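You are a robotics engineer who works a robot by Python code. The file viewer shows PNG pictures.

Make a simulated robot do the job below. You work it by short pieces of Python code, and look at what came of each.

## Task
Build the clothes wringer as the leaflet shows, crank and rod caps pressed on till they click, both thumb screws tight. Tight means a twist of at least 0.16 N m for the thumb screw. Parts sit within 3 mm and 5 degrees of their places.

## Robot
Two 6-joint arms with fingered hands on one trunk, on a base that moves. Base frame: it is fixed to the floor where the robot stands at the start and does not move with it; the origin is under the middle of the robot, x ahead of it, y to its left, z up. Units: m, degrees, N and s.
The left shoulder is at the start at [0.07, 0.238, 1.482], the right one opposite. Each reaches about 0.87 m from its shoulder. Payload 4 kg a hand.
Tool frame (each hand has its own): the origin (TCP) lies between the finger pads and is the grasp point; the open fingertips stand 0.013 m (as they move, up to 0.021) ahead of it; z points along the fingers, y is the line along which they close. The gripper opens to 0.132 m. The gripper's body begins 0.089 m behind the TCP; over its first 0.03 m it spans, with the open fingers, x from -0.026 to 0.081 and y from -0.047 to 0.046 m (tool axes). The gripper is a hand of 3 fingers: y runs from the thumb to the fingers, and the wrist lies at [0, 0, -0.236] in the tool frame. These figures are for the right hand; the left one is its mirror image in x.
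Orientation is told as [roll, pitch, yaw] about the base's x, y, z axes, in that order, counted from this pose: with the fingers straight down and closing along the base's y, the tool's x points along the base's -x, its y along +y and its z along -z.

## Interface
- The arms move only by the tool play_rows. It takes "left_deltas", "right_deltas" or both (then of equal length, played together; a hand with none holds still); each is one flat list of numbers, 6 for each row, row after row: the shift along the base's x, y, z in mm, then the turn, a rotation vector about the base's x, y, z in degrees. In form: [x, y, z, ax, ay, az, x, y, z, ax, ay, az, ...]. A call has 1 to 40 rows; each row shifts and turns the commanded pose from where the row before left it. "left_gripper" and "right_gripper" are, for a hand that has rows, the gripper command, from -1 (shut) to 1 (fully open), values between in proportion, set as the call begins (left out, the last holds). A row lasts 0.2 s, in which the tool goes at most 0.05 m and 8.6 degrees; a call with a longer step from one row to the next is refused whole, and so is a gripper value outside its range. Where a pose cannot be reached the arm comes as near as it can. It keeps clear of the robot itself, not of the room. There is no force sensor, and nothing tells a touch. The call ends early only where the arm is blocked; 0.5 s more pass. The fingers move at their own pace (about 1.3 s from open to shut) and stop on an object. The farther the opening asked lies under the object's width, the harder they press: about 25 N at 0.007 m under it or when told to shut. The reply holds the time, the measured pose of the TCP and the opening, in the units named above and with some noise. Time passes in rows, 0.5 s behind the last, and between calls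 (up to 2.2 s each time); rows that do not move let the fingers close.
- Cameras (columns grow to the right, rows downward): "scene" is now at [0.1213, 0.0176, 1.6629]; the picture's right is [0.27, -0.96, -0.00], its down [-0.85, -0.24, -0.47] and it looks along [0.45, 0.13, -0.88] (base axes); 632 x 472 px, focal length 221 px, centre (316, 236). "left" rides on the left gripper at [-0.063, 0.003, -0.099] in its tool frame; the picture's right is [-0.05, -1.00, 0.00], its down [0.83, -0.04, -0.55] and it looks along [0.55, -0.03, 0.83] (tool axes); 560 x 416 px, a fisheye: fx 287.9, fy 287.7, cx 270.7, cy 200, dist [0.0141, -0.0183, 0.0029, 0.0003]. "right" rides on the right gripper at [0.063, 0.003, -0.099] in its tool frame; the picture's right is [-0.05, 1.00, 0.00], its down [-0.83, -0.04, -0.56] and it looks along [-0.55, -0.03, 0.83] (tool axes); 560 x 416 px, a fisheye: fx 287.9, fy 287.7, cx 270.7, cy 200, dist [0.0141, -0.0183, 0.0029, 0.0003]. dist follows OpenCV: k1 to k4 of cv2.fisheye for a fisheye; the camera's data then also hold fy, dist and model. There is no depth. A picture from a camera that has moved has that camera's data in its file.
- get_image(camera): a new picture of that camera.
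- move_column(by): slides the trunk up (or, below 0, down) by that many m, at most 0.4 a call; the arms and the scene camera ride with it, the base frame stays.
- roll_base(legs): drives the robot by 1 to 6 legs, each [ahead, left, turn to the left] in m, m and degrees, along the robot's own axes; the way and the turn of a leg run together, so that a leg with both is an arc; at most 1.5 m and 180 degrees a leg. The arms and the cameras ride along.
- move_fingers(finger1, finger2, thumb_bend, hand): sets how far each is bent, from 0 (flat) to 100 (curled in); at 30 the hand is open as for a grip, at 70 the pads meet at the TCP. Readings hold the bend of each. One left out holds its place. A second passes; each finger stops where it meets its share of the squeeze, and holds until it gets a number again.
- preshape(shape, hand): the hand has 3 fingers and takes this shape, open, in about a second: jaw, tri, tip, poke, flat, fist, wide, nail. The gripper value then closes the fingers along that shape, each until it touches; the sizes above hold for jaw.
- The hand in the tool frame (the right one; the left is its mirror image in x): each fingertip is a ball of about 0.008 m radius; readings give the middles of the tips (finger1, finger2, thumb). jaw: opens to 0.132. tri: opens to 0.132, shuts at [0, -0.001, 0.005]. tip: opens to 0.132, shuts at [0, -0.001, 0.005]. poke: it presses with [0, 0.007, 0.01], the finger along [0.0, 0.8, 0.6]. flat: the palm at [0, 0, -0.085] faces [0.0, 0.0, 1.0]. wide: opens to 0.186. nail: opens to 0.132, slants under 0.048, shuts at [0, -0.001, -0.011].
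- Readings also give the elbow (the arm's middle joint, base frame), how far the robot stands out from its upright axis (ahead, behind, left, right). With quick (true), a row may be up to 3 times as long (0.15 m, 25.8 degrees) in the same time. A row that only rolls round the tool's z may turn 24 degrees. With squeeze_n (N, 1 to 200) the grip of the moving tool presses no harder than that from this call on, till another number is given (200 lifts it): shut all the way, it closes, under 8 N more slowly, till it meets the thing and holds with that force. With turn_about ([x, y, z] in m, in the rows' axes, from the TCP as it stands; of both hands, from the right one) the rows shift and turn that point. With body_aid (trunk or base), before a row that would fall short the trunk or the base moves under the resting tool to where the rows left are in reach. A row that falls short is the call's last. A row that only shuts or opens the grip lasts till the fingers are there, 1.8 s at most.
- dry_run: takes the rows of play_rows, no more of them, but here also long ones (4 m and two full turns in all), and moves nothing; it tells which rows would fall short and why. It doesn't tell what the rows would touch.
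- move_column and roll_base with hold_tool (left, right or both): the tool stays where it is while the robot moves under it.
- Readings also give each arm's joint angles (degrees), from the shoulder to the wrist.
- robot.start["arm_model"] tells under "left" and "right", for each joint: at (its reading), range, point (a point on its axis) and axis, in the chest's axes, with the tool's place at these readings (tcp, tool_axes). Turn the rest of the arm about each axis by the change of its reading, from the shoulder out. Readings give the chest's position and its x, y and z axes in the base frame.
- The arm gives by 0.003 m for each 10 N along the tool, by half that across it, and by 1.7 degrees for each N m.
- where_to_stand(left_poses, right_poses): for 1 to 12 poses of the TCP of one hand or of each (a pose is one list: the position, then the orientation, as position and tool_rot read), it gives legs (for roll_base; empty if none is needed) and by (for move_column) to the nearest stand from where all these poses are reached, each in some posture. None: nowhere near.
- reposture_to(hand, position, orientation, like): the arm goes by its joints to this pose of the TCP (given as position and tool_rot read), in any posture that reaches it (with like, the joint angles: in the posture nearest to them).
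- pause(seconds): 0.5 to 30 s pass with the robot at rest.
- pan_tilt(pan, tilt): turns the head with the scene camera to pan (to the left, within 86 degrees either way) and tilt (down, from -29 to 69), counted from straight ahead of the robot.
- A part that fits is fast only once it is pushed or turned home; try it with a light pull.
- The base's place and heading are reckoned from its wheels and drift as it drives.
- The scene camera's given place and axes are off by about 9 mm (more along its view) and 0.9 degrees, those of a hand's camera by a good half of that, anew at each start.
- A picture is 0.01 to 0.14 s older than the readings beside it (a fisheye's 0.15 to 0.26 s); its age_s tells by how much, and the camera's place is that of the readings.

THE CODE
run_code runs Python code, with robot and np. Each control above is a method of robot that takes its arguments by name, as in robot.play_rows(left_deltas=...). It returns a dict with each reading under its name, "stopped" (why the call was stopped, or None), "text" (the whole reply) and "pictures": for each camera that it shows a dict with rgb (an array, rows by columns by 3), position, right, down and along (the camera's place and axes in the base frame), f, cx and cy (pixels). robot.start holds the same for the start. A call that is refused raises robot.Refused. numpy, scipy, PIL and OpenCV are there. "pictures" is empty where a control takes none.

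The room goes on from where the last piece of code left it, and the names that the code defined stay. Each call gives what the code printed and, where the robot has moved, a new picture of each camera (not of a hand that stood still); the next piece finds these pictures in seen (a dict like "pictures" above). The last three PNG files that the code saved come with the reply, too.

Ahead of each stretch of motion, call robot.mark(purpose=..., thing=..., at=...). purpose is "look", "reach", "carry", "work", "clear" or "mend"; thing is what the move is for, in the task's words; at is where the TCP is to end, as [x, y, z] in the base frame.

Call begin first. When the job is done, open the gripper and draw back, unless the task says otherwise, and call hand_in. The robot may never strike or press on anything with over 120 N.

Request:
begin()

```text
The code runs in /workdir/runs/start0.
time: 0.0
left_position: [0.5704, 0.243, 1.0947]
left_tool_rot: [0.1, 0.1, 0.0]
left_grip_width: 0.132
left_shape: jaw
left_bend: [30.0, 30.0, 30.0]
left_fingertips: [[-0.0121, 0.0745, 0.0053], [0.0125, 0.0739, 0.0052], [0.0001, -0.0748, 0.0045]]
left_joint angles: [32.9, 0.9, 0.0, 81.8, 0.9, -114.5, 89.9]
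left_elbow: [0.2682, 0.2423, 1.2252]
right_position: [0.3612, -0.4956, 0.9851]
right_tool_rot: [0.1, 0.1, 0.0]
right_grip_width: 0.1319
right_shape: jaw
right_bend: [30.0, 30.0, 30.0]
right_fingertips: [[0.012, 0.0738, 0.005], [-0.0127, 0.0746, 0.0053], [0.0002, -0.0752, 0.0043]]
right_joint angles: [-15.3, 56.0, 0.0, 97.3, 54.6, -78.8, -83.8]
right_elbow: [0.0522, -0.5015, 1.2998]
trunk travel left (down, up): [-0.927, 0.013]
robot x, y, heading: [0.0015, 0.0012, 0.1]
stands out: [0.658, 0.235, 0.326, 0.581]
chest position: [0.0032, -0.0017, 1.4823]
chest axes: [[1.0, 0.0, -0.0022], [0.0, 1.0, 0.001], [0.0022, -0.001, 1.0]]
head pan, tilt: [15.9, 62.1]
at 0 s; pictures: scene, right, left
```

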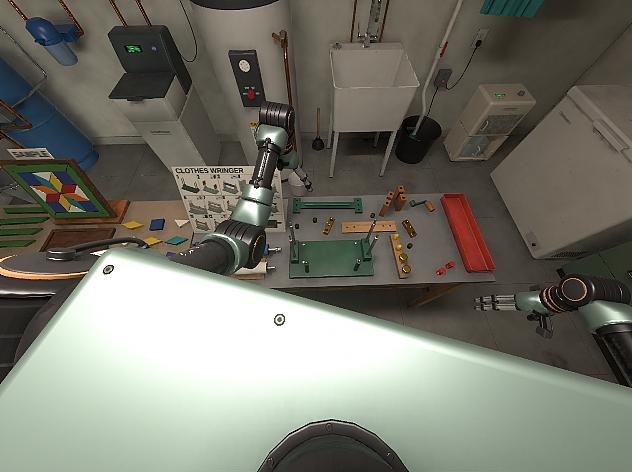

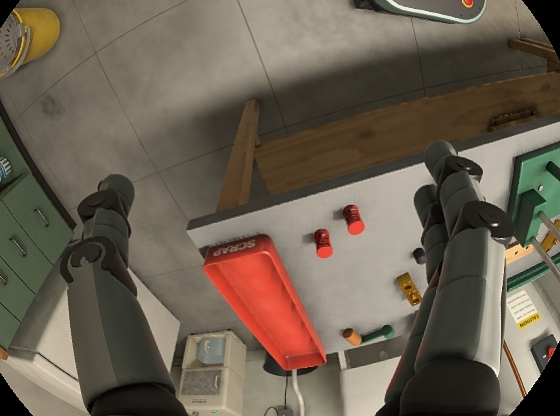

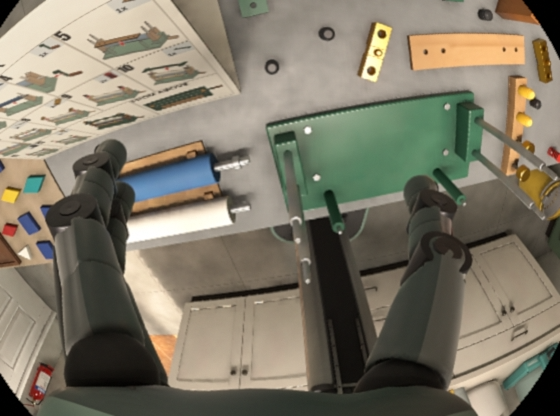

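```python
from PIL import Image
import cv2, json
print(robot.start.keys())
for k,v in robot.start['pictures'].items():
    print(k,{a:b for a,b in v.items() if a!='rgb'})
print(robot.start['arm_model'])
def up(pic,box=None,s=3,name='a.png'):
    im=Image.fromarray(np.asarray(pic['rgb']).astype(np.uint8))
    if box: im=im.crop(box)
    im=im.resize((int(im.width*s),int(im.height*s)),Image.LANCZOS); im.save(name)
P0=robot.start['pictures']
up(P0['scene'],(160,150,510,310),4,'a.png')
up(P0['left'],None,2.5,'b.png')
up(P0['right'],None,2.5,'c.png')
print([m for m in dir(robot) if not m.startswith('_')])
```

```text
dict_keys(['stopped', 'text', 'time', 'left_position', 'left_tool_rot', 'left_grip_width', 'left_shape', 'left_bend', 'left_fingertips', 'left_joint angles', 'left_elbow', 'right_position', 'right_tool_rot', 'right_grip_width', 'right_shape', 'right_bend', 'right_fingertips', 'right_joint angles', 'right_elbow', 'trunk travel left (down, up)', 'robot x, y, heading', 'stands out', 'chest position', 'chest axes', 'head pan, tilt', 'pictures', 'arm_model'])
scene {'position': array([0.1213, 0.0176, 1.6629]), 'right': array([ 0.2743, -0.9617, -0.0015]), 'down': array([-0.8506, -0.2419, -0.4668]), 'along': array([ 0.4485,  0.1294, -0.8843]), 'f': 221.3, 'cx': 316.0, 'cy': 236.0, 'age_s': 0.05}
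right {'position': array([ 0.2993, -0.4935,  1.0821]), 'right': array([0.0538, 0.9986, 0.0012]), 'down': array([ 0.832 , -0.0455,  0.5529]), 'along': array([ 0.5523, -0.0287, -0.8332]), 'f': 287.9, 'cx': 270.7, 'cy': 200.0, 'fy': 287.7, 'dist': array([ 0.0141, -0.0183,  0.0029,  0.0003]), 'model': 'fisheye', 'age_s': 0.201}
left {'position': array([0.6319, 0.2468, 1.1945]), 'right': array([ 0.0523, -0.9987, -0.0025]), 'down': array([-0.8298, -0.0449,  0.5563]), 'along': array([-0.5557, -0.027 , -0.8309]), 'f': 287.9, 'cx': 270.7, 'cy': 200.0, 'fy': 287.7, 'dist': array([ 0.0141, -0.0183,  0.0029,  0.0003]), 'model': 'fisheye', 'age_s': 0.201}
{'left': {'at': [32.87, 0.93, 0.0, 81.75, 0.86, -114.55, 89.85], 'range': [[-66.0, 170.0], [-23.0, 147.0], [0.0, 0.0], [2.0, 144.0], [-164.0, 164.0], [-115.0, 115.0], [-172.0, 172.0]], 'point': [[0.0667, 0.1693, 0.0004], [0.0667, 0.2391, 0.0004], [0.1191, 0.2406, -0.0803], [0.2663, 0.2441, -0.2522], [0.3705, 0.2448, -0.2371], [0.5654, 0.2454, -0.1473], [0.5655, 0.2453, -0.2023]], 'axis': [[0.0, -1.0, 0.001], [0.8387, 0.0005, 0.5446], [0.0, 0.0, 0.0], [0.0088, -0.9999, -0.0126], [-0.9082, -0.0027, -0.4186], [0.0025, -1.0, 0.0011], [-0.0035, 0.0011, 1.0]], 'slides': [False, False, False, False, False, False, False], 'tcp': [0.5662, 0.2451, -0.3836], 'tool_axes': [[-1.0, 0.0, -0.0035], [0.0, 1.0, -0.0011], [0.0035, -0.0011, -1.0]]}, 'right': {'at': [-15.32, 56.02, 0.0, 97.31, 54.61, -78.78, -83.84], 'range': [[-66.0, 170.0], [-23.0, 147.0], [0.0, 0.0], [2.0, 144.0], [-164.0, 164.0], [-115.0, 115.0], [-172.0, 172.0]], 'point': [[0.0667, -0.1664, 0.0007], [0.0667, -0.2362, 0.0008], [0.0526, -0.316, -0.051], [0.0486, -0.5022, -0.1797], [0.1465, -0.5162, -0.216], [0.3558, -0.4936, -0.257], [0.356, -0.4937, -0.312]], 'axis': [[0.0, -1.0, 0.001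], [-0.9651, 0.0003, 0.2621], [0.0, 0.0, 0.0], [0.2173, -0.5581, 0.8008], [0.9758, 0.1053, -0.1914], [0.1075, -0.9942, 0.0012], [0.0033, -0.0008, -1.0]], 'slides': [False, False, False, False, False, False, False], 'tcp': [0.3566, -0.4938, -0.4934], 'tool_axes': [[-1.0, -0.0001, -0.0033], [-0.0001, 1.0, -0.0008], [0.0033, -0.0008, -1.0]]}}
['Refused', 'start']
at 0 s; pictures: a.png, b.png, c.png
```

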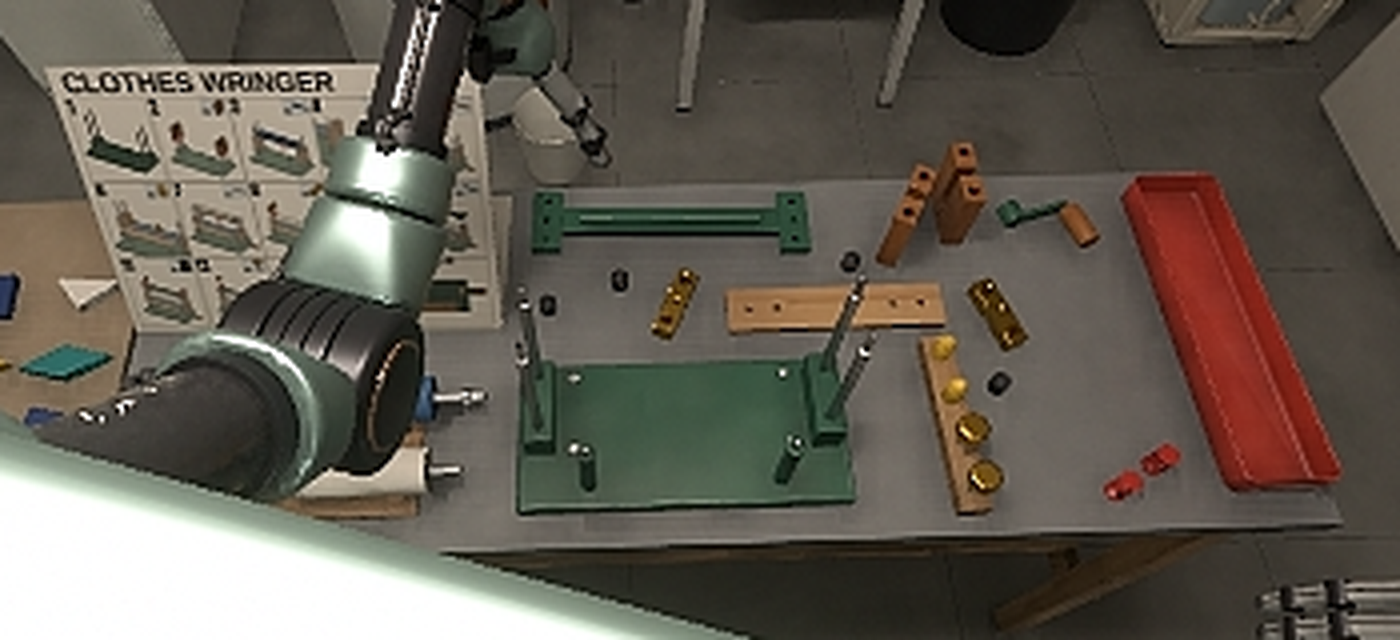

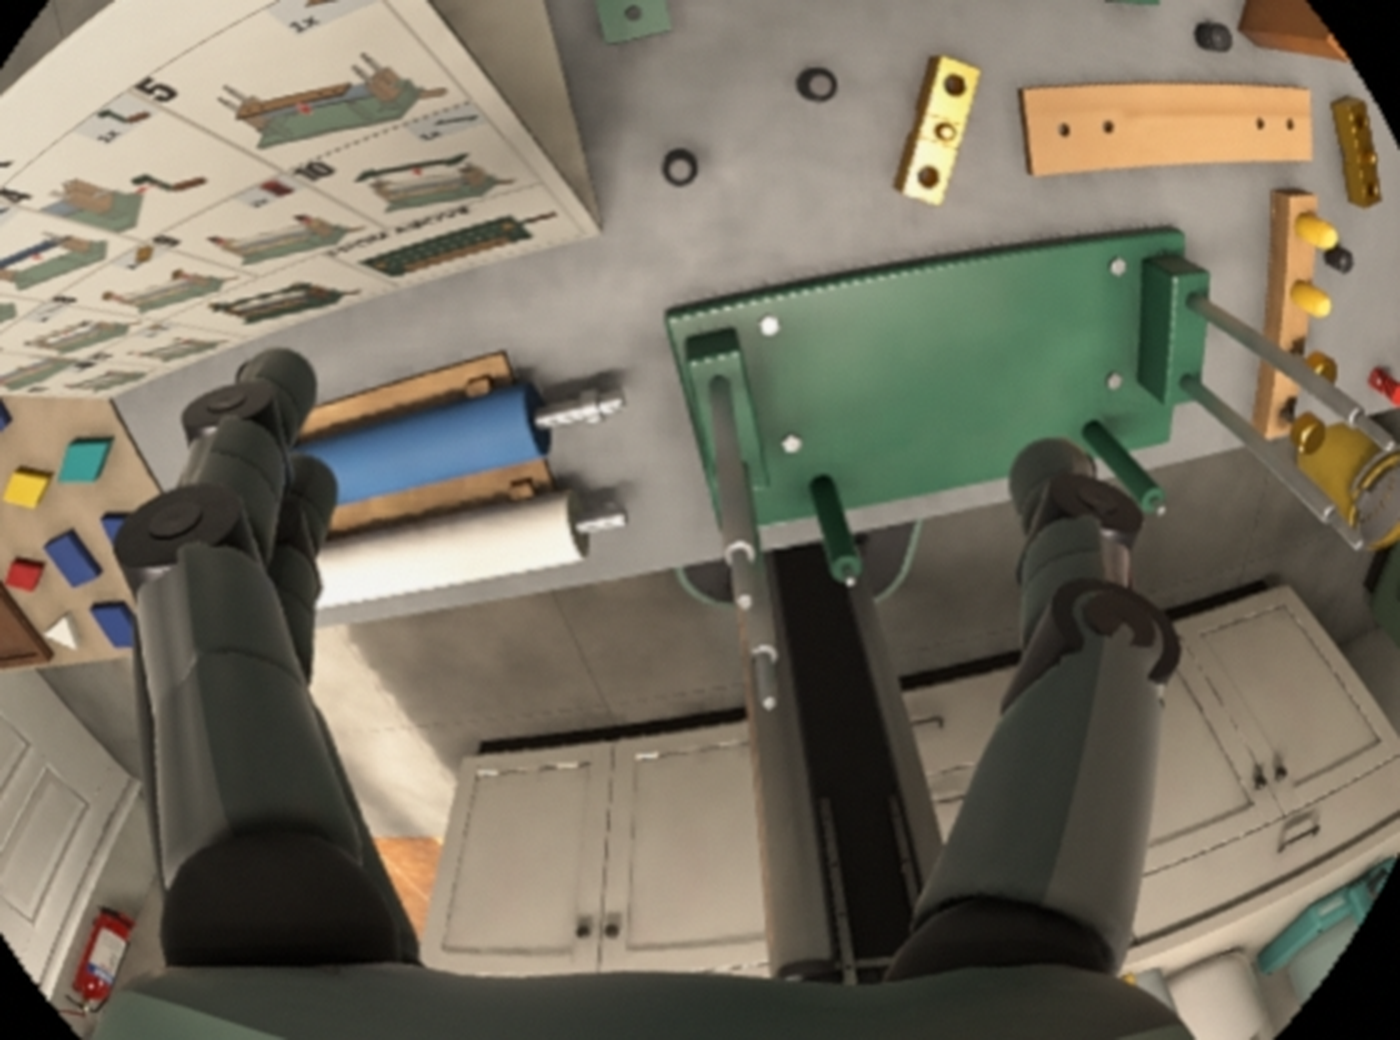

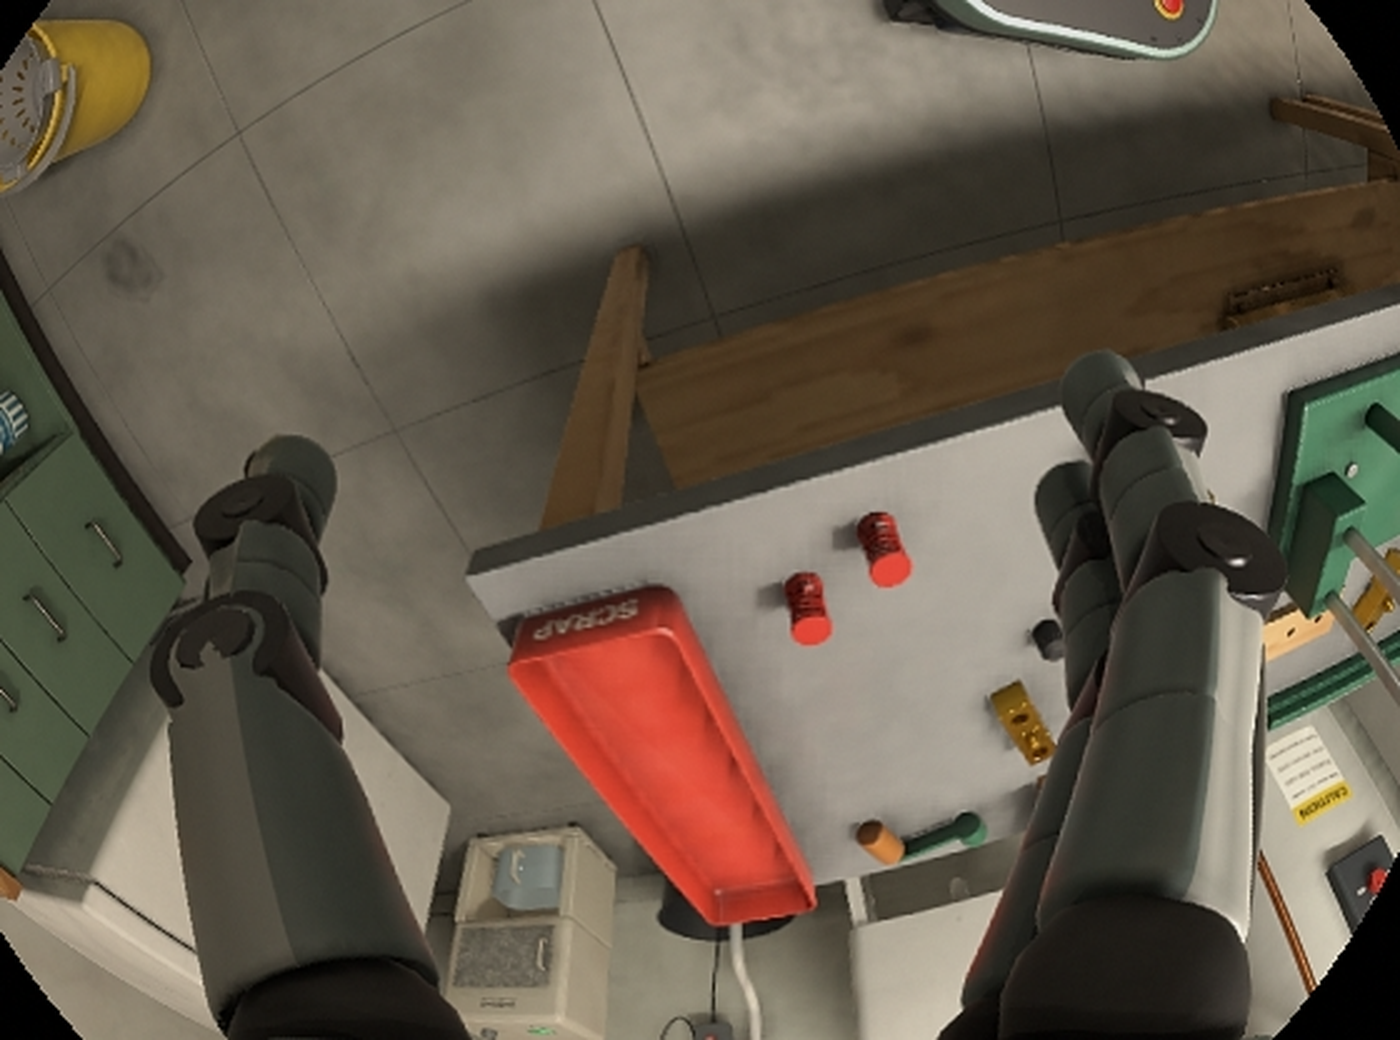

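```python
import time
from scipy.spatial.transform import Rotation as Rot
np.set_printoptions(precision=4,suppress=True,linewidth=150)
def camR(p):
    R=np.array([p['right'],p['down'],p['along']]).T
    u,s,vt=np.linalg.svd(R); return u@vt
def ray_c(p,u,v):
    if p.get('model')=='fisheye':
        x=(u-p['cx'])/p['f']; y=(v-p['cy'])/p['fy']; td=np.hypot(x,y); k=p['dist']; t=td
        for _ in range(20):
            f=t*(1+k[0]*t**2+k[1]*t**4+k[2]*t**6+k[3]*t**8)-td
            df=1+3*k[0]*t**2+5*k[1]*t**4+7*k[2]*t**6+9*k[3]*t**8
            t-=f/df
        if td<1e-9: return np.array([0,0,1.])
        return np.array([np.sin(t)*x/td,np.sin(t)*y/td,np.cos(t)])
    d=np.array([(u-p['cx'])/p['f'],(v-p['cy'])/p['f'],1.]); return d/np.linalg.norm(d)
def ray(p,u,v): return np.array(p['position']), camR(p)@ray_c(p,u,v)
def proj(p,X):
    X=np.asarray(X,float); sh=X.shape[:-1]
    c=(X.reshape(-1,3)-np.array(p['position']))@camR(p)
    if p.get('model')=='fisheye':
        r=np.hypot(c[:,0],c[:,1]); t=np.arctan2(r,c[:,2]); k=p['dist']
        td=t*(1+k[0]*t**2+k[1]*t**4+k[2]*t**6+k[3]*t**8); s=td/np.maximum(r,1e-12)
        o=np.stack([p['cx']+p['f']*s*c[:,0],p['cy']+p['fy']*s*c[:,1]],1)
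    else:
        o=np.stack([p['cx']+p['f']*c[:,0]/c[:,2],p['cy']+p['f']*c[:,1]/c[:,2]],1)
    return o.reshape(sh+(2,))
def onz(p,u,v,z):
    o,d=ray(p,u,v); return o+d*(z-o[2])/d[2]
def tri(*obs):
    A=np.zeros((3,3)); b=np.zeros(3); rs=[]
    for p,u,v in obs:
        o,d=ray(p,u,v); M=np.eye(3)-np.outer(d,d); A+=M; b+=M@o; rs.append((o,M))
    X=np.linalg.solve(A,b)
    return X,[round(float(np.linalg.norm(M@(X-o)))*1000,1) for o,M in rs]
S,L,R_=P0['scene'],P0['left'],P0['right']
def s(u,v): return (S,160+(u+.5)/4-.5,150+(v+.5)/4-.5)
def l(u,v): return (L,(u+.5)/2.5-.5,(v+.5)/2.5-.5)
def r(u,v): return (R_,(u+.5)/2.5-.5,(v+.5)/2.5-.5)
print('screw bl',tri(s(575,378),l(769,326)))
print('screw br',tri(s(782,373),l(1118,266)))
print('spacer',tri(s(548,303),l(680,166)))
print('spacer',tri(s(619,278),l(817,83)))
print('board hole',tri(s(749,310),l(1063,130)))
print('board hole',tri(s(921,302),l(1290,124)))
print('leaflet corner',tri(s(503,327),l(598,232)))
print('cap',tri(s(1130,484),r(889,567)))
print('cap',tri(s(1168,458),r(811,627)))
print('table corner',tri(s(1341,524),r(468,577)))
print('rod top fl',tri(s(520,343),l(769,703)))
print('rod top bl',tri(s(522,288),l(744,601)))
print('rod top fr',tri(s(871,337),l(1360,543)))
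```

```text
screw bl (array([0.4986, 0.1862, 0.8129]), [3.5, 3.5])
screw br (array([ 0.5633, -0.0254,  0.8128]), [3.6, 3.6])
spacer (array([0.5835, 0.2427, 0.8062]), [1.3, 1.3])
spacer (array([0.635 , 0.175 , 0.8085]), [1.8, 1.8])
board hole (array([0.6363, 0.0252, 0.8011]), [4.0, 4.0])
board hole (array([ 0.6947, -0.1581,  0.804 ]), [6.1, 6.1])
leaflet corner (array([0.5439, 0.2845, 0.7992]), [2.6, 2.6])
cap (array([ 0.5448, -0.3942,  0.793 ]), [4.6, 4.6])
cap (array([ 0.5881, -0.4337,  0.7891]), [3.6, 3.6])
table corner (array([ 0.6032, -0.656 ,  0.7114]), [3.0, 3.0])
rod top fl (array([0.4258, 0.1991, 1.0185]), [3.0, 3.0])
rod top bl (array([0.4768, 0.2147, 1.0183]), [2.7, 2.7])
rod top fr (array([ 0.5083, -0.0791,  1.0175]), [3.7, 3.7])
at 0 s; pictures: none, as the robot has not moved
```

```python
def oz(t,z): return onz(t[0],t[1],t[2],z)
for nm,t in dict(bl=s(135,333),br=s(503,327),bl_l=l(112,400),br_l=l(598,232)).items(): print(nm,oz(t,0.80))
BL=oz(s(135,333),.8);BR=oz(s(503,327),.8)
e=(BR-BL)/np.linalg.norm(BR-BL)
# top corners lie in planes normal to e
for B,t in ((BL,s(47,68)),(BR,s(478,62))):
    o,d=ray(*t); k=((B-o)@e)/(d@e); print(o+k*d)
up(S,(160,155,300,245),9,'a.png')
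up(L,(0,0,260,180),5,'b.png')
```

```text
bl [0.4249 0.6726 0.8   ]
br [0.544  0.2816 0.8   ]
bl_l [0.4366 0.6657 0.8   ]
br_l [0.5433 0.2869 0.8   ]
[0.571  0.7171 1.0445]
[0.6871 0.3252 1.0474]
at 0 s; pictures: a.png, b.png
```

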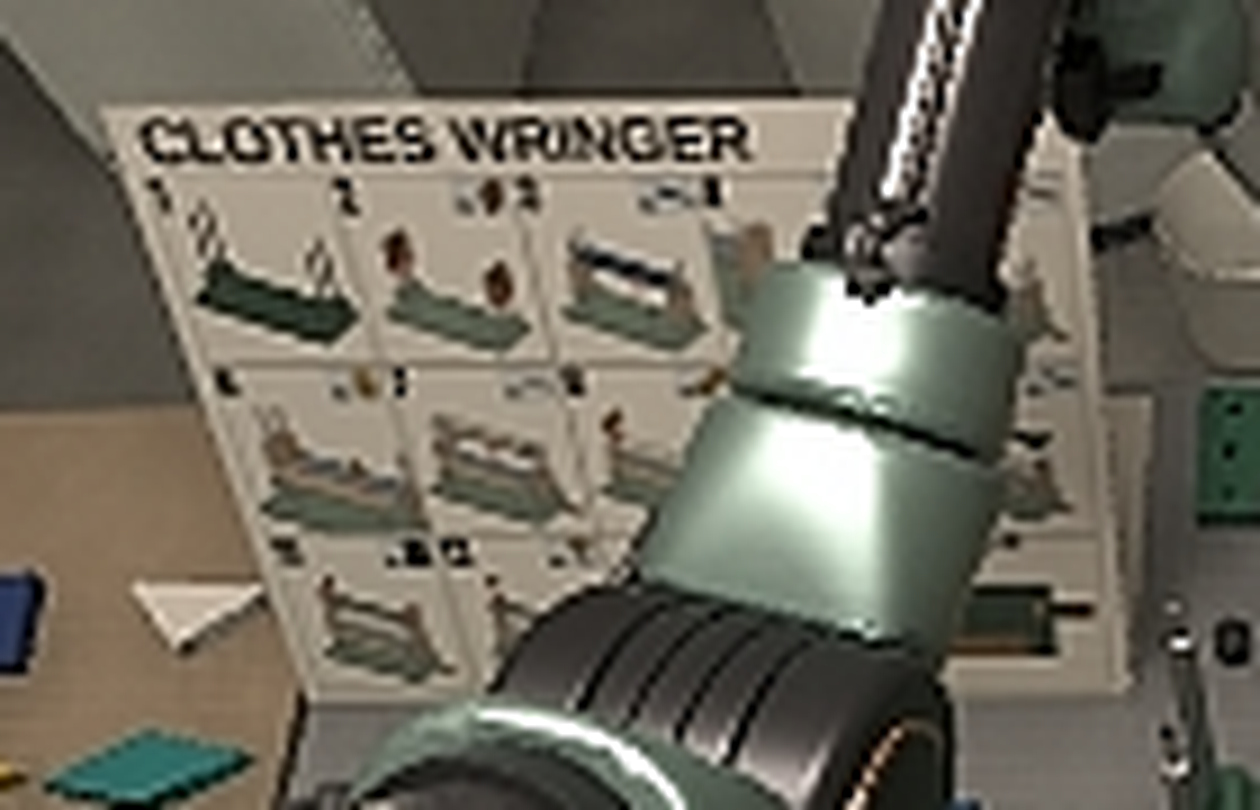

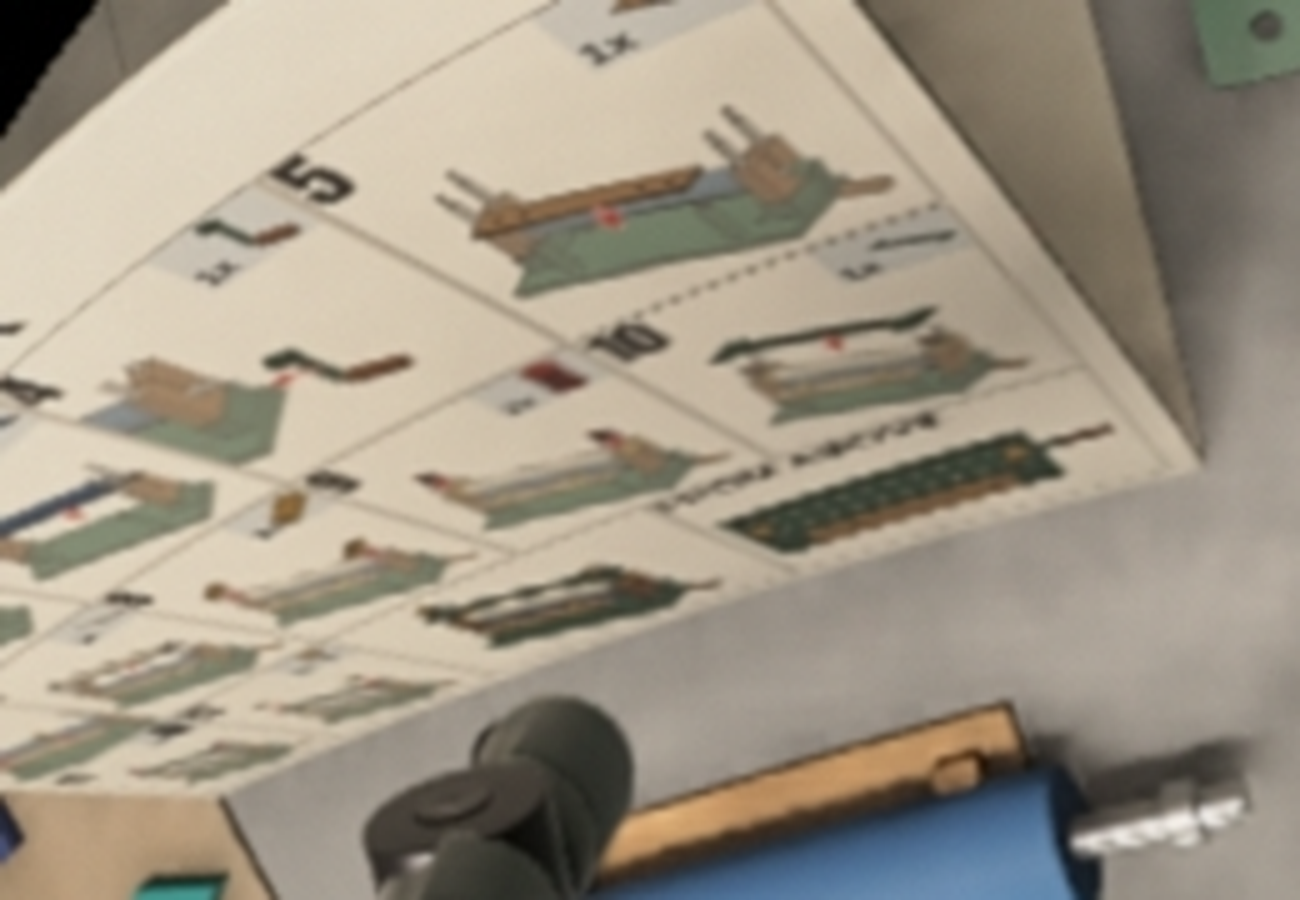

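```python
R0=np.diag([-1.,1,-1])
def Rm(rpy): return Rot.from_euler('xyz',rpy,degrees=True).as_matrix()@R0
def rpy(R): return Rot.from_matrix(R@R0.T).as_euler('xyz',degrees=True)
def rv(v): return Rot.from_rotvec(np.radians(v)).as_matrix()
def Rz(a): return rv([0,0,a])
ST=dict(robot.start)
CMD={h:[np.array(ST[h+'_position'],float),Rm(ST[h+'_tool_rot'])] for h in('left','right')}
LOG=[]
def upd(res):
    global ST
    for k,v in res.items():
        if k!='pictures': ST[k]=v
    LOG.append({k:v for k,v in res.items() if k!='pictures'})
    if res.get('stopped'): print('STOPPED:',res['stopped'])
    return res
def meas(h): return np.array(ST[h+'_position'],float),Rm(ST[h+'_tool_rot'])
def sync(h): CMD[h]=list(meas(h))
def mkrows(p0,Ra,wps,step=0.04,astep=7.5):
    rows=[];p=np.array(p0,float);R=Ra
    for w in wps:
        q=np.array(w[0],float) if w[0] is not None else p; Q=w[1] if len(w)>1 and w[1] is not None else R
        st=w[2] if len(w)>2 else step
        d=q-p; a=np.degrees(Rot.from_matrix(Q@R.T).as_rotvec())
        n=max(1,int(np.ceil(max(np.linalg.norm(d)/st,np.linalg.norm(a)/astep)-1e-9)))
        rows+=[list(d/n*1000)+list(a/n)]*n
        p,R=q,Q
    return rows,p,R
def show(h):
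    p,R=meas(h); c,C=CMD[h]
    print(h,'pos',p,'rot',ST[h+'_tool_rot'],'err mm',np.round((p-c)*1000,1),'deg',np.round(np.degrees(Rot.from_matrix(R@C.T).as_rotvec()),1),'w',ST[h+'_grip_width'],'bend',ST[h+'_bend'],'q',ST[h+'_joint angles'],'t',ST['time'])
def play(h,rows,grip=None,**kw):
    res=None
    for i in range(0,len(rows),40):
        ch=rows[i:i+40]
        a={h+'_deltas':[float(x) for r_ in ch for x in r_]}
        if grip is not None: a[h+'_gripper']=float(grip)
        res=upd(robot.play_rows(**a,**kw))
        for r_ in ch:
            CMD[h][0]=CMD[h][0]+np.array(r_[:3])/1000; CMD[h][1]=rv(r_[3:])@CMD[h][1]
        if res.get('stopped'): print(res['text']); break
    return res
def go(h,wps,grip=None,step=0.04,astep=7.5,hold=0,quiet=False,**kw):
    rows,p,R=mkrows(*CMD[h],wps,step,astep)
    res=play(h,rows+[[0]*6]*hold,grip,**kw)
    if not quiet: show(h)
    return res
def dry(h,wps,step=0.04,astep=7.5):
    rows,p,R=mkrows(*CMD[h],wps,step,astep)
    res=robot.dry_run(**{h+'_deltas':[float(x) for r_ in rows for x in r_]})
    print(len(rows),res['text']); return res
def gw(w): return float(np.clip(w/0.132*2-1,-1,1))
# own kinematics
AM=robot.start['arm_model']
def fk(h,q,allp=False):
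    m=AM[h]; R=np.eye(3); t=np.zeros(3); pts=[]
    for i in range(7):
        p=np.array(m['point'][i]); pts.append(R@p+t)
        ax=np.array(m['axis'][i])
        if np.linalg.norm(ax)<.5: continue
        Ri=rv(ax/np.linalg.norm(ax)*(q[i]-m['at'][i]))
        t=t+R@(p-Ri@p); R=R@Ri
    P=R@np.array(m['tcp'])+t; RR=R@np.array(m['tool_axes']).T
    return (P,RR,pts) if allp else (P,RR)
from scipy.optimize import least_squares
IDX=[0,1,3,4,5,6]
def ik(h,P,R,chest=None,q0=None,head=None):
    cp=np.array(ST['chest position'] if chest is None else chest,float)
    C=np.array(ST['chest axes']).T if head is None else Rz(head)
    P=C.T@(np.array(P)-cp); R=C.T@R
    q0=np.array(ST[h+'_joint angles'] if q0 is None else q0,float)
    rg=np.array(AM[h]['range'])[IDX]
    def f(x):
        q=np.zeros(7); q[IDX]=x; p,r_=fk(h,q)
        return np.r_[(p-P)*1000,np.degrees(Rot.from_matrix(r_@R.T).as_rotvec())*3]
    so=least_squares(f,np.clip(q0[IDX],rg[:,0]+.01,rg[:,1]-.01),bounds=(rg[:,0],rg[:,1]))
    q=np.zeros(7); q[IDX]=so.x
    return np.round(q,1),round(float(np.linalg.norm(so.fun)),1)
print(ik('left',*meas('left')),ik('right',*meas('right')))
TH=17.0
F=np.array([np.cos(np.radians(TH)),np.sin(np.radians(TH)),0]); 
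Rl=Rz(TH)@rv([0,-88,0])@R0
print(Rl, rpy(Rl))
pl=np.array([0.465,0.47,0.985])
print(ik('left',pl,Rl))
dry('left',[((0.49,0.36,1.12),Rz(8)@rv([0,-45,0])@R0),(pl,Rl)])
```

```text
(array([  33.1,    0.7,    0. ,   80.7,    0.6, -114. ,   89.8]), 0.0) (array([-14.2,  54.8,   0. ,  96.3,  53.8, -79.6, -84.8]), 0.0)
[[-0.0334 -0.2924  0.9557]
 [-0.0102  0.9563  0.2922]
 [-0.9994  0.     -0.0349]] [  0. -88.  17.]
(array([-24. ,  26.6,   0. ,  95.9, -54.3, -22.9, 172. ]), 63.8)
13 left hand would fall short: row 11, 12, 13 (row 11: joint 6 at its end (1 is at the shoulder); short by 0.011 m and 3.0 degrees; another posture of the arm reaches the last pose; with body_aid the robot looks for a place from which the rows are in reach)
left fingertips at the last pose, as now bent (base frame): [[0.448, 0.543, 0.998], [0.447, 0.543, 0.974], [0.49, 0.4, 0.986]]
at 0 s; pictures: scene
```

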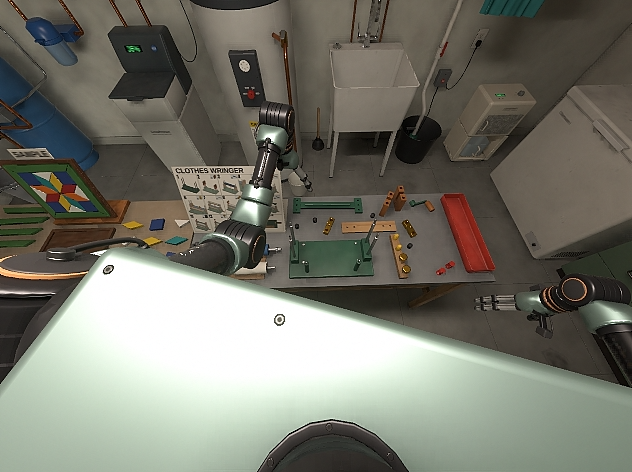

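```python
def campose(h,P,R):
    sx=-1 if h=='left' else 1
    return P+R@np.array([sx*0.063,0.003,-0.099])
# hand-eye (nominal) from the start pictures
HE={}
for h in('left','right'):
    p,R=np.array(robot.start[h+'_position']),Rm(robot.start[h+'_tool_rot'])
    HE[h]=(R.T@(P0[h]['position']-p),R.T@camR(P0[h])); print(HE[h])
def path_q(h,wps,chest=None,q0=None,start=None,head=None):
    p,R=CMD[h] if start is None else start
    rows,_,_=mkrows(p,R,wps); q=q0; out=[]
    for r_ in rows:
        p=p+np.array(r_[:3])/1000; R=rv(r_[3:])@R
        q,e=ik(h,p,R,chest,q,head); out.append((q,e))
    return out
LC=np.array([0.557,0.498,0.923])
for dz in (0,-0.15,-0.25):
  for yaw in (17,30,40):
    for pit in (-70,-80,-88):
        R=Rz(yaw)@rv([0,pit,0])@R0
        al=R@HE['left'][1][:,2]
        cam=LC-al*0.22+np.array([0,0,-0.02]); P=cam-R@HE['left'][0]
        o=path_q('left',[(P,R)],chest=np.array(ST['chest position'])+[0,0,dz])
        print(dz,yaw,pit,P,o[-1],max(e for q,e in o[2:]))
```

```text
(array([-0.0613,  0.004 , -0.0999]), array([[-0.0523,  0.8307,  0.5542],
       [-0.9986, -0.0439, -0.0285],
       [ 0.0007, -0.555 ,  0.8319]]))
(array([ 0.0621,  0.0023, -0.0969]), array([[-0.0538, -0.831 , -0.5537],
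       [ 0.9986, -0.0445, -0.0302],
       [ 0.0004, -0.5545,  0.8322]]))
0 17 -70 [0.5015 0.4834 0.9884] (array([-19.2,  30.4,   0. ,  89.4, -45.9, -16.3, 172. ]), 8.8) 8.8
0 17 -80 [0.4881 0.4793 0.9771] (array([-20.1,  28.1,   0. ,  90.2, -50.3, -18.3, 172. ]), 40.5) 40.5
0 17 -88 [0.4789 0.4765 0.9665] (array([-20.5,  26.2,   0. ,  90.4, -53.8, -19.5, 172. ]), 66.0) 66.0
0 30 -70 [0.5062 0.4713 0.9884] (array([-15.3,  20.6,   0. ,  90.2, -52.4, -29.4, 172. ]), 5.0) 5.0
0 30 -80 [0.4941 0.4643 0.9771] (array([-16.3,  18.2,   0. ,  90.6, -58. , -30.4, 172. ]), 35.4) 35.4
0 30 -88 [0.4858 0.4595 0.9665] (array([-16.9,  16.5,   0. ,  90.4, -62. , -30.9, 172. ]), 60.2) 60.2
0 40 -70 [0.5116 0.4629 0.9884] (array([-10.7,  13.4,   0. ,  88.5, -57.3, -39.1, 172. ]), 5.1) 5.1
0 40 -80 [0.5009 0.4539 0.9771] (array([-11.9,  11.2,   0. ,  88.6, -63.4, -39.1, 172. ]), 34.4) 34.4
0 40 -88 [0.4935 0.4477 0.9665] (array([-12.7,   9.8,   0. ,  88.2, -67.7, -39. , 172. ]), 58.6) 58.6
-0.15 17 -70 [0.5015 0.4834 0.9884] (array([-28.8,  54.8,   0. , 116.3, -24.7, -40.2, 172. ]), 9.8) 9.8
-0.15 17 -80 [0.4881 0.4793 0.9771] (array([-28.1,  42.7,   0. , 114.4, -40.7, -38. , 172. ]), 25.8) 25.8
-0.15 17 -88 [0.4789 0.4765 0.9665] (array([-27.7,  36.1,   0. , 113.1, -49.7, -37.1, 172. ]), 43.5) 43.5
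-0.15 30 -70 [0.5062 0.4713 0.9884] (array([-21.2,  38. ,   0. , 117.9, -27.5, -50.5, 160.6]), 0.0) 16.3
-0.15 30 -80 [0.4941 0.4643 0.9771] (array([-23.8,  29.2,   0. , 113.5, -50.8, -42. , 172. ]), 3.0) 15.1
-0.15 30 -88 [0.4858 0.4595 0.9665] (array([-23.3,  23.3,   0. , 111.7, -59.9, -40.9, 172. ]), 23.6) 23.6
-0.15 40 -70 [0.5116 0.4629 0.9884] (array([-13.7,  23.3,   0. , 116.1, -35.4, -58. , 153.1]), 0.0) 18.2
-0.15 40 -80 [0.5009 0.4539 0.9771] (array([-17.3,  16.5,   0. , 111.1, -57.8, -47.5, 166.5]), 0.0) 16.5
-0.15 40 -88 [0.4935 0.4477 0.9665] (array([-18. ,  12.7,   0. , 108.2, -69.5, -45. , 172. ]), 14.8) 15.8
-0.25 17 -70 [0.5015 0.4834 0.9884] (array([-24.6,  68.6,   0. , 128.6, -12.8, -60.9, 172. ]), 32.6) 37.4
-0.25 17 -80 [0.4881 0.4793 0.9771] (array([-27.8,  55.1,   0. , 127.5, -32.7, -55.9, 172. ]), 35.4) 37.8
-0.25 17 -88 [0.4789 0.4765 0.9665] (array([-28.6,  45.9,   0. , 125.6, -44.8, -51.5, 172. ]), 41.5) 41.5
-0.25 30 -70 [0.5062 0.4713 0.9884] (array([-21.9,  63.6,   0. , 130.9, -12.4, -67.3, 172. ]), 0.4) 50.0
-0.25 30 -80 [0.4941 0.4643 0.9771] (array([-26. ,  49.1,   0. , 128.9, -34.5, -59.3, 172. ]), 0.2) 50.1
-0.25 30 -88 [0.4858 0.4595 0.9665] (array([-25.9,  35.9,   0. , 125. , -51.4, -51.5, 172. ]), 7.2) 50.8
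-0.25 40 -70 [0.5116 0.4629 0.9884] (array([ -9. ,  34.7,   0. , 129. , -22.4, -74.9, 148.1]), 0.0) 55.2
-0.25 40 -80 [0.5009 0.4539 0.9771] (array([-15.3,  25.5,   0. , 126.8, -41.6, -61.8, 153.1]), 0.0) 55.2
-0.25 40 -88 [0.4935 0.4477 0.9665] (array([-18.6,  19.3,   0. , 122.4, -59.1, -52. , 163. ]), 0.0) 53.4
at 0 s; pictures: none, as the robot has not moved
```

```python
def lookpose(h,target,d,az,el,roll):
    # camera looks at target from distance d, heading az, depression el, rolled about its axis
    al=np.array([np.cos(np.radians(el))*np.cos(np.radians(az)),np.cos(np.radians(el))*np.sin(np.radians(az)),-np.sin(np.radians(el))])
    rt=np.cross(al,[0,0,1]); rt/=np.linalg.norm(rt); dn=np.cross(al,rt)
    Cc=rv(al*roll)@np.array([rt,dn,al]).T
    R=Cc@HE[h][1].T; P=np.array(target)-al*d-R@HE[h][0]
    return P,R
for el in (35,45):
  for roll in (-170,-150,-120,-90,-60,-30,0,30,60,90,120,150,180):
    P,R=lookpose('left',LC,0.22,17,el,roll)
    o=path_q('left',[(P,R)])
    print(el,roll,P,np.round(R[:,2],2),len(o),o[-1],max(e for q,e in o))
```

```text
35 -170 [0.4738 0.4742 0.9786] [ 0.32  0.2  -0.92] 24 (array([ -4. ,  35.9,   0. ,  94.9,  22.6, -71.7, -78.3]), 0.0) 0.0
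35 -150 [0.4738 0.4756 0.9792] [ 0.31  0.38 -0.87] 23 (array([ -1.7,  18.3,   0. ,  94.3, 164. ,  75.8,  88.7]), 31.5) 133.4
35 -120 [0.4745 0.4771 0.9808] [ 0.36  0.61 -0.7 ] 21 (array([ -4.8,  17.1,   0. ,  95.2, 155.6,  70. ,  67.5]), 0.0) 144.0
35 -90 [0.4757 0.4777 0.9826] [ 0.49  0.73 -0.48] 18 (array([ -1.6,  17.4,   0. ,  97.4, -19. , -73.1, 172. ]), 152.0) 152.0
35 -60 [0.4771 0.477  0.9843] [ 0.66  0.71 -0.25] 16 (array([-10.4,  17.9,   0. ,  99.7, -27.9, -56.2, 172. ]), 105.0) 105.0
35 -30 [0.4783 0.4755 0.9854] [ 0.83  0.54 -0.08] 14 (array([-17.4,  20.9,   0. ,  97.4, -40.4, -37.6, 172. ]), 75.6) 75.6
35 0 [0.4791 0.4733 0.9855] [ 0.96  0.29 -0.02] 12 (array([-21.8,  26.2,   0. ,  93.5, -57.3, -21.8, 172. ]), 61.6) 61.6
35 30 [0.4791 0.4712 0.9847] [ 1.    0.01 -0.08] 12 (array([-24.3,  33.5,   0. ,  90.9, -75.9,  -9.4, 172. ]), 54.5) 54.5
35 60 [0.4785 0.4696 0.9831] [ 0.94 -0.21 -0.25] 13 (array([-18.2,  38.5,   0. ,  69.6, 164. , -31.7, -90.9]), 2.5) 2.5
35 90 [0.4773 0.4691 0.9813] [ 0.81 -0.33 -0.48] 15 (array([-18.3,  45.8,   0. ,  74.7, 132.3, -30.3, -80.2]), 0.0) 0.0
35 120 [0.4759 0.4697 0.9796] [ 0.64 -0.31 -0.7 ] 17 (array([-16. ,  50.3,   0. ,  81.5,  93.4, -35.7, -64.2]), 0.0) 0.0
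35 150 [0.4746 0.4713 0.9786] [ 0.47 -0.15 -0.87] 20 (array([-10.7,  48.4,   0. ,  88.5,  60.3, -50.7, -60.3]), 0.0) 0.0
35 180 [0.4739 0.4734 0.9784] [ 0.35  0.11 -0.93] 23 (array([ -5.2,  39.8,   0. ,  93.8,  32. , -67.7, -71.9]), 0.0) 0.0
45 -170 [0.4843 0.4774 0.9928] [ 0.16  0.15 -0.97] 24 (array([  6.5,  34.2,   0. ,  87.7,  25.5, -84.8, -85. ]), 0.0) 0.0
45 -150 [0.4844 0.4788 0.9933] [ 0.16  0.34 -0.93] 23 (array([-58.4,  98.5,   0. , 108.4, 164. ,  24.7, 172. ]), 128.3) 158.1
45 -120 [0.4853 0.4804 0.9947] [ 0.23  0.57 -0.78] 20 (array([-19.8,  41. ,   0. ,  79.9,  80.9,  -6.1, 172. ]), 159.2) 166.5
45 -90 [0.4868 0.4811 0.9963] [ 0.4   0.7  -0.59] 17 (array([  3.1,  16.9,   0. ,  95.3, -20.1, -80. , 172. ]), 127.3) 127.3
45 -60 [0.4885 0.4805 0.9977] [ 0.61  0.69 -0.39] 15 (array([ -7.4,  18. ,   0. ,  99.1, -27. , -61.2, 172. ]), 76.0) 76.0
45 -30 [0.4899 0.479  0.9986] [ 0.81  0.54 -0.25] 12 (array([-16.2,  22. ,   0. ,  97.6, -37.6, -39.3, 172. ]), 43.7) 43.7
45 0 [0.4907 0.4768 0.9987] [ 0.94  0.29 -0.2 ] 11 (array([-21.4,  29.2,   0. ,  93.4, -52.2, -19.9, 172. ]), 30.3) 30.3
45 30 [0.4906 0.4747 0.998 ] [ 0.97  0.01 -0.25] 11 (array([-23.6,  38.1,   0. ,  90.1, -68.3,  -4.3, 172. ]), 27.3) 27.3
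45 60 [0.4897 0.4731 0.9967] [ 0.89 -0.23 -0.39] 12 (array([-20.2,  44.4,   0. ,  78. , 146.8, -22.2, -63.8]), 0.0) 0.0
45 90 [0.4882 0.4724 0.9951] [ 0.72 -0.36 -0.59] 14 (array([-15.5,  49.9,   0. ,  77.4, 113. , -34.2, -52.4]), 0.0) 0.0
45 120 [0.4865 0.473  0.9937] [ 0.51 -0.34 -0.78] 17 (array([ -7.9,  50.6,   0. ,  79. ,  85.5, -50.1, -52.4]), 0.0) 0.0
45 150 [0.4851 0.4745 0.9927] [ 0.32 -0.19 -0.93] 20 (array([  0.3,  46. ,   0. ,  82.3,  60.1, -67.8, -61.4]), 0.0) 0.0
45 180 [0.4843 0.4766 0.9926] [ 0.19  0.06 -0.98] 23 (array([  5.7,  37.5,   0. ,  86.4,  34.4, -81.9, -78.1]), 0.0) 0.0
at 0 s; pictures: none, as the robot has not moved
```

```python
from PIL import ImageDraw
LBL=np.array([0.431,0.669,0.8]);LBR=np.array([0.5437,0.284,0.8]);LTL=np.array([0.571,0.7171,1.0445]);LTR=np.array([0.6871,0.3252,1.0474])
def leafpt(a,b): return (LBL*(1-a)+LBR*a)*(1-b)+(LTL*(1-a)+LTR*a)*b
def fakecam(h,P,R):
    c=dict(P0[h]); C=R@HE[h][1]; c['position']=P+R@HE[h][0]; c['right'],c['down'],c['along']=C.T; return c
ims=[]
for tgt,d,el in ((leafpt(.5,.65),0.20,35),(leafpt(.5,.85),0.19,25),(leafpt(.5,.5),0.17,38),(leafpt(.5,.8),0.22,30)):
    P,R=lookpose('left',tgt,d,17,el,180); c=fakecam('left',P,R)
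    im=Image.fromarray(P0['left']['rgb']).copy(); dr=ImageDraw.Draw(im)
    for a in np.linspace(0,1,6): dr.line([tuple(proj(c,leafpt(a,b))) for b in np.linspace(0,.87,10)],fill='red')
    for b in np.linspace(0,.87,4): dr.line([tuple(proj(c,leafpt(a,b))) for a in np.linspace(0,1,10)],fill='red')
    o=path_q('left',[(P,R)]); print(P,R[:,2],o[-1],max(e for q,e in o)); ims.append(np.array(im))
Image.fromarray(np.vstack([np.hstack(ims[:2]),np.hstack(ims[2:])])).save('a.png')
```

```text
[0.512  0.4858 1.0038] [ 0.3471  0.1068 -0.9317] (array([  3.3,  38.6,   0. ,  88.8,  32.4, -71.9, -75.9]), 0.0) 0.0
[0.5427 0.4954 1.0359] [ 0.4965  0.1525 -0.8545] (array([  2.1,  40.7,   0. ,  91.8,  30.3, -63.9, -72.7]), 0.0) 0.0
[0.5156 0.4867 0.9521] [ 0.2999  0.0924 -0.9495] (array([  7.7,  32.7,   0. ,  77. ,  29.1, -68.8, -82.2]), 0.0) 0.0
[0.5133 0.4864 1.0444] [ 0.4234  0.1302 -0.8965] (array([ -0.8,  44.6,   0. ,  97.2,  34.5, -70. , -69.5]), 0.0) 0.0
at 0 s; pictures: a.png
```

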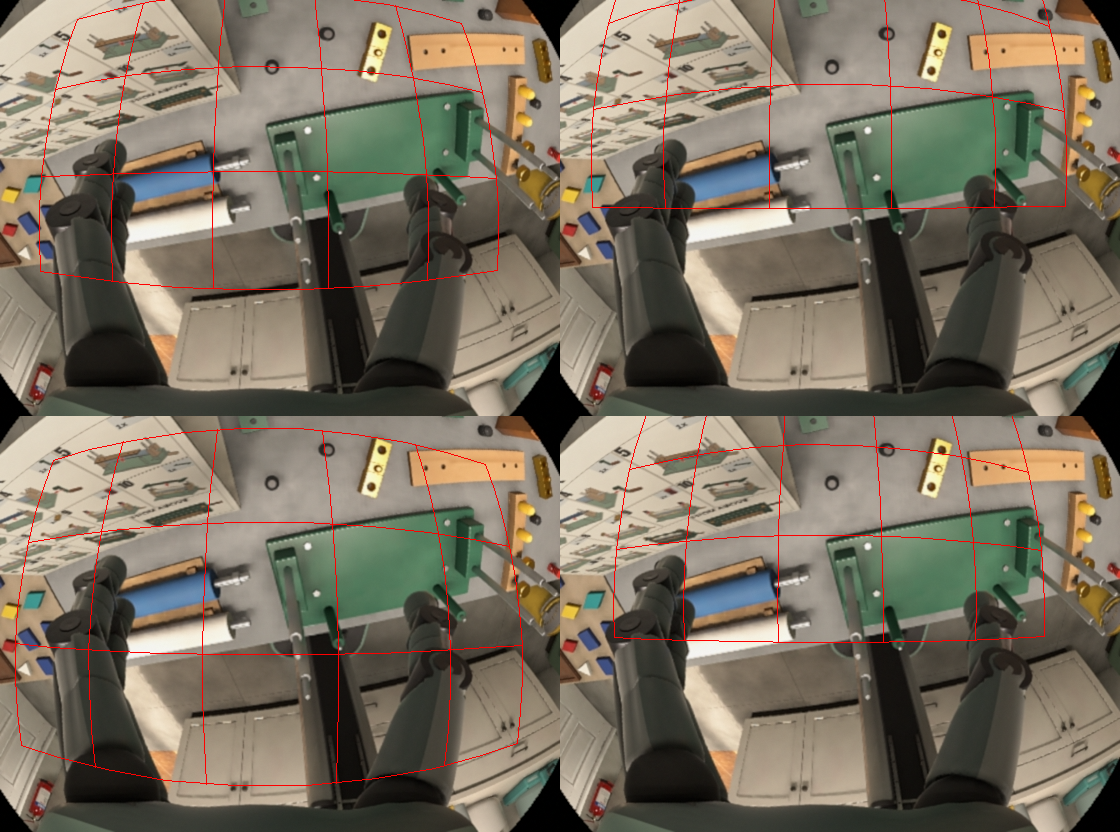

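```python
from scipy.spatial.transform import Slerp
def slerp(A,B,t): return rv(np.degrees(Rot.from_matrix(B@A.T).as_rotvec())*t)@A
P,R=lookpose('left',leafpt(.5,.88),0.19,17,27,180)
wps=[((0.515,0.41,1.085),slerp(CMD['left'][1],R,0.65)),(P,R)]
o=path_q('left',wps); print(P,[e for q,e in o],o[-1])
dry('left',wps)
if max(e for q,e in o)<1:
    robot.mark(purpose='look',thing='leaflet',at=list(map(float,P)))
    res=go('left',wps,astep=8.3)
```

```text
[0.5479 0.497  1.0456] [0.0, 0.0, 0.0, 0.0, 0.0, 0.0, 0.0, 0.0, 0.0, 0.0, 0.0, 0.0, 0.0, 0.0, 0.0, 0.0, 0.0, 0.0, 0.0, 0.0, 0.0, 0.0, 0.0] (array([  5.1,  40.7,   0. ,  90.8,  31.5, -67.8, -74.1]), 0.0)
23 every row is in reach
left fingertips at the last pose, as now bent (base frame): [[0.558, 0.424, 1.035], [0.578, 0.429, 1.047], [0.53, 0.571, 1.046]]
left pos [0.5484 0.4985 1.0467] rot [-1.8, 29.1, -166.3] err mm [0.5 1.5 1.1] deg [0.  0.2 0.2] w 0.132 bend [30.0, 30.0, 30.0] q [4.5, 41.3, 0.0, 91.6, 31.9, -67.9, -73.4] t 4.9
at 5 s; pictures: scene, left
```

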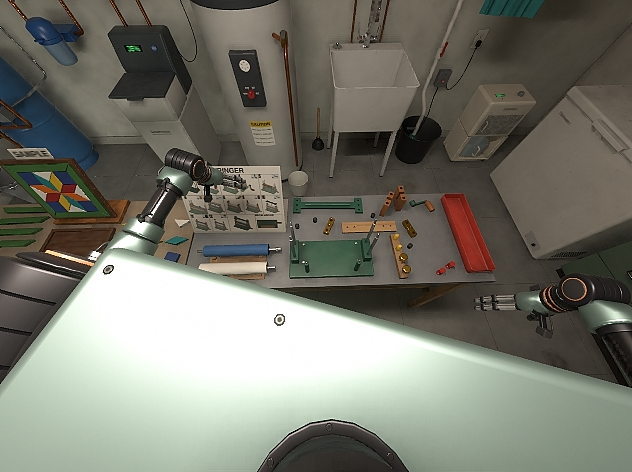

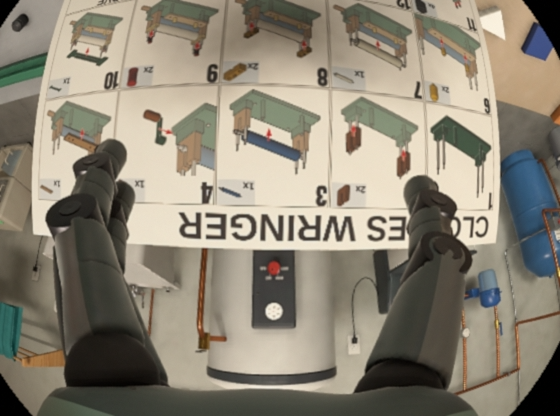

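```python
def grab(cam,n=6):
    ps=[robot.get_image(camera=cam) for i in range(n)]
    upd(ps[-1])
    ps=[p['pictures'][cam] for p in ps]
    o=dict(ps[-1]); o['rgb']=np.mean([p['rgb'].astype(np.float32) for p in ps],0)
    for k in('position','right','down','along'): o[k]=np.mean([p[k] for p in ps],0)
    return o
def rect(p,O,U,V,w,h):
    a,b=np.meshgrid((np.arange(w)+.5)/w,(np.arange(h)+.5)/h)
    X=np.array(O)+a[...,None]*np.array(U)+b[...,None]*np.array(V)
    uv=proj(p,X).astype(np.float32)
    return np.clip(cv2.remap(np.asarray(p['rgb'],np.float32),uv[...,0],uv[...,1],cv2.INTER_LANCZOS4),0,255)
def sharp(im,sg=3,k=1.0):
    im=np.asarray(im,np.float32); return np.clip(im+k*(im-cv2.GaussianBlur(im,(0,0),sg)),0,255)
def sv(im,name): Image.fromarray(np.clip(im,0,255).astype(np.uint8)).save(name)
A1=grab('left',8); S1=grab('scene',8)
def leaf(p,a0,a1,b0,b1,w,name):
    O=leafpt(a0,b1);U=leafpt(a1,b1)-O;V=leafpt(a0,b0)-O
    sv(sharp(rect(p,O,U,V,w,int(w*np.linalg.norm(V)/np.linalg.norm(U))),4,.8),name)
leaf(A1,0,.62,.25,.9,1500,'a.png'); leaf(A1,.4,1.02,.25,.9,1500,'b.png')
up(S1,(180,150,510,300),4.5,'c.png')
```

```text
at 5 s; pictures: a.png, b.png, c.png
```

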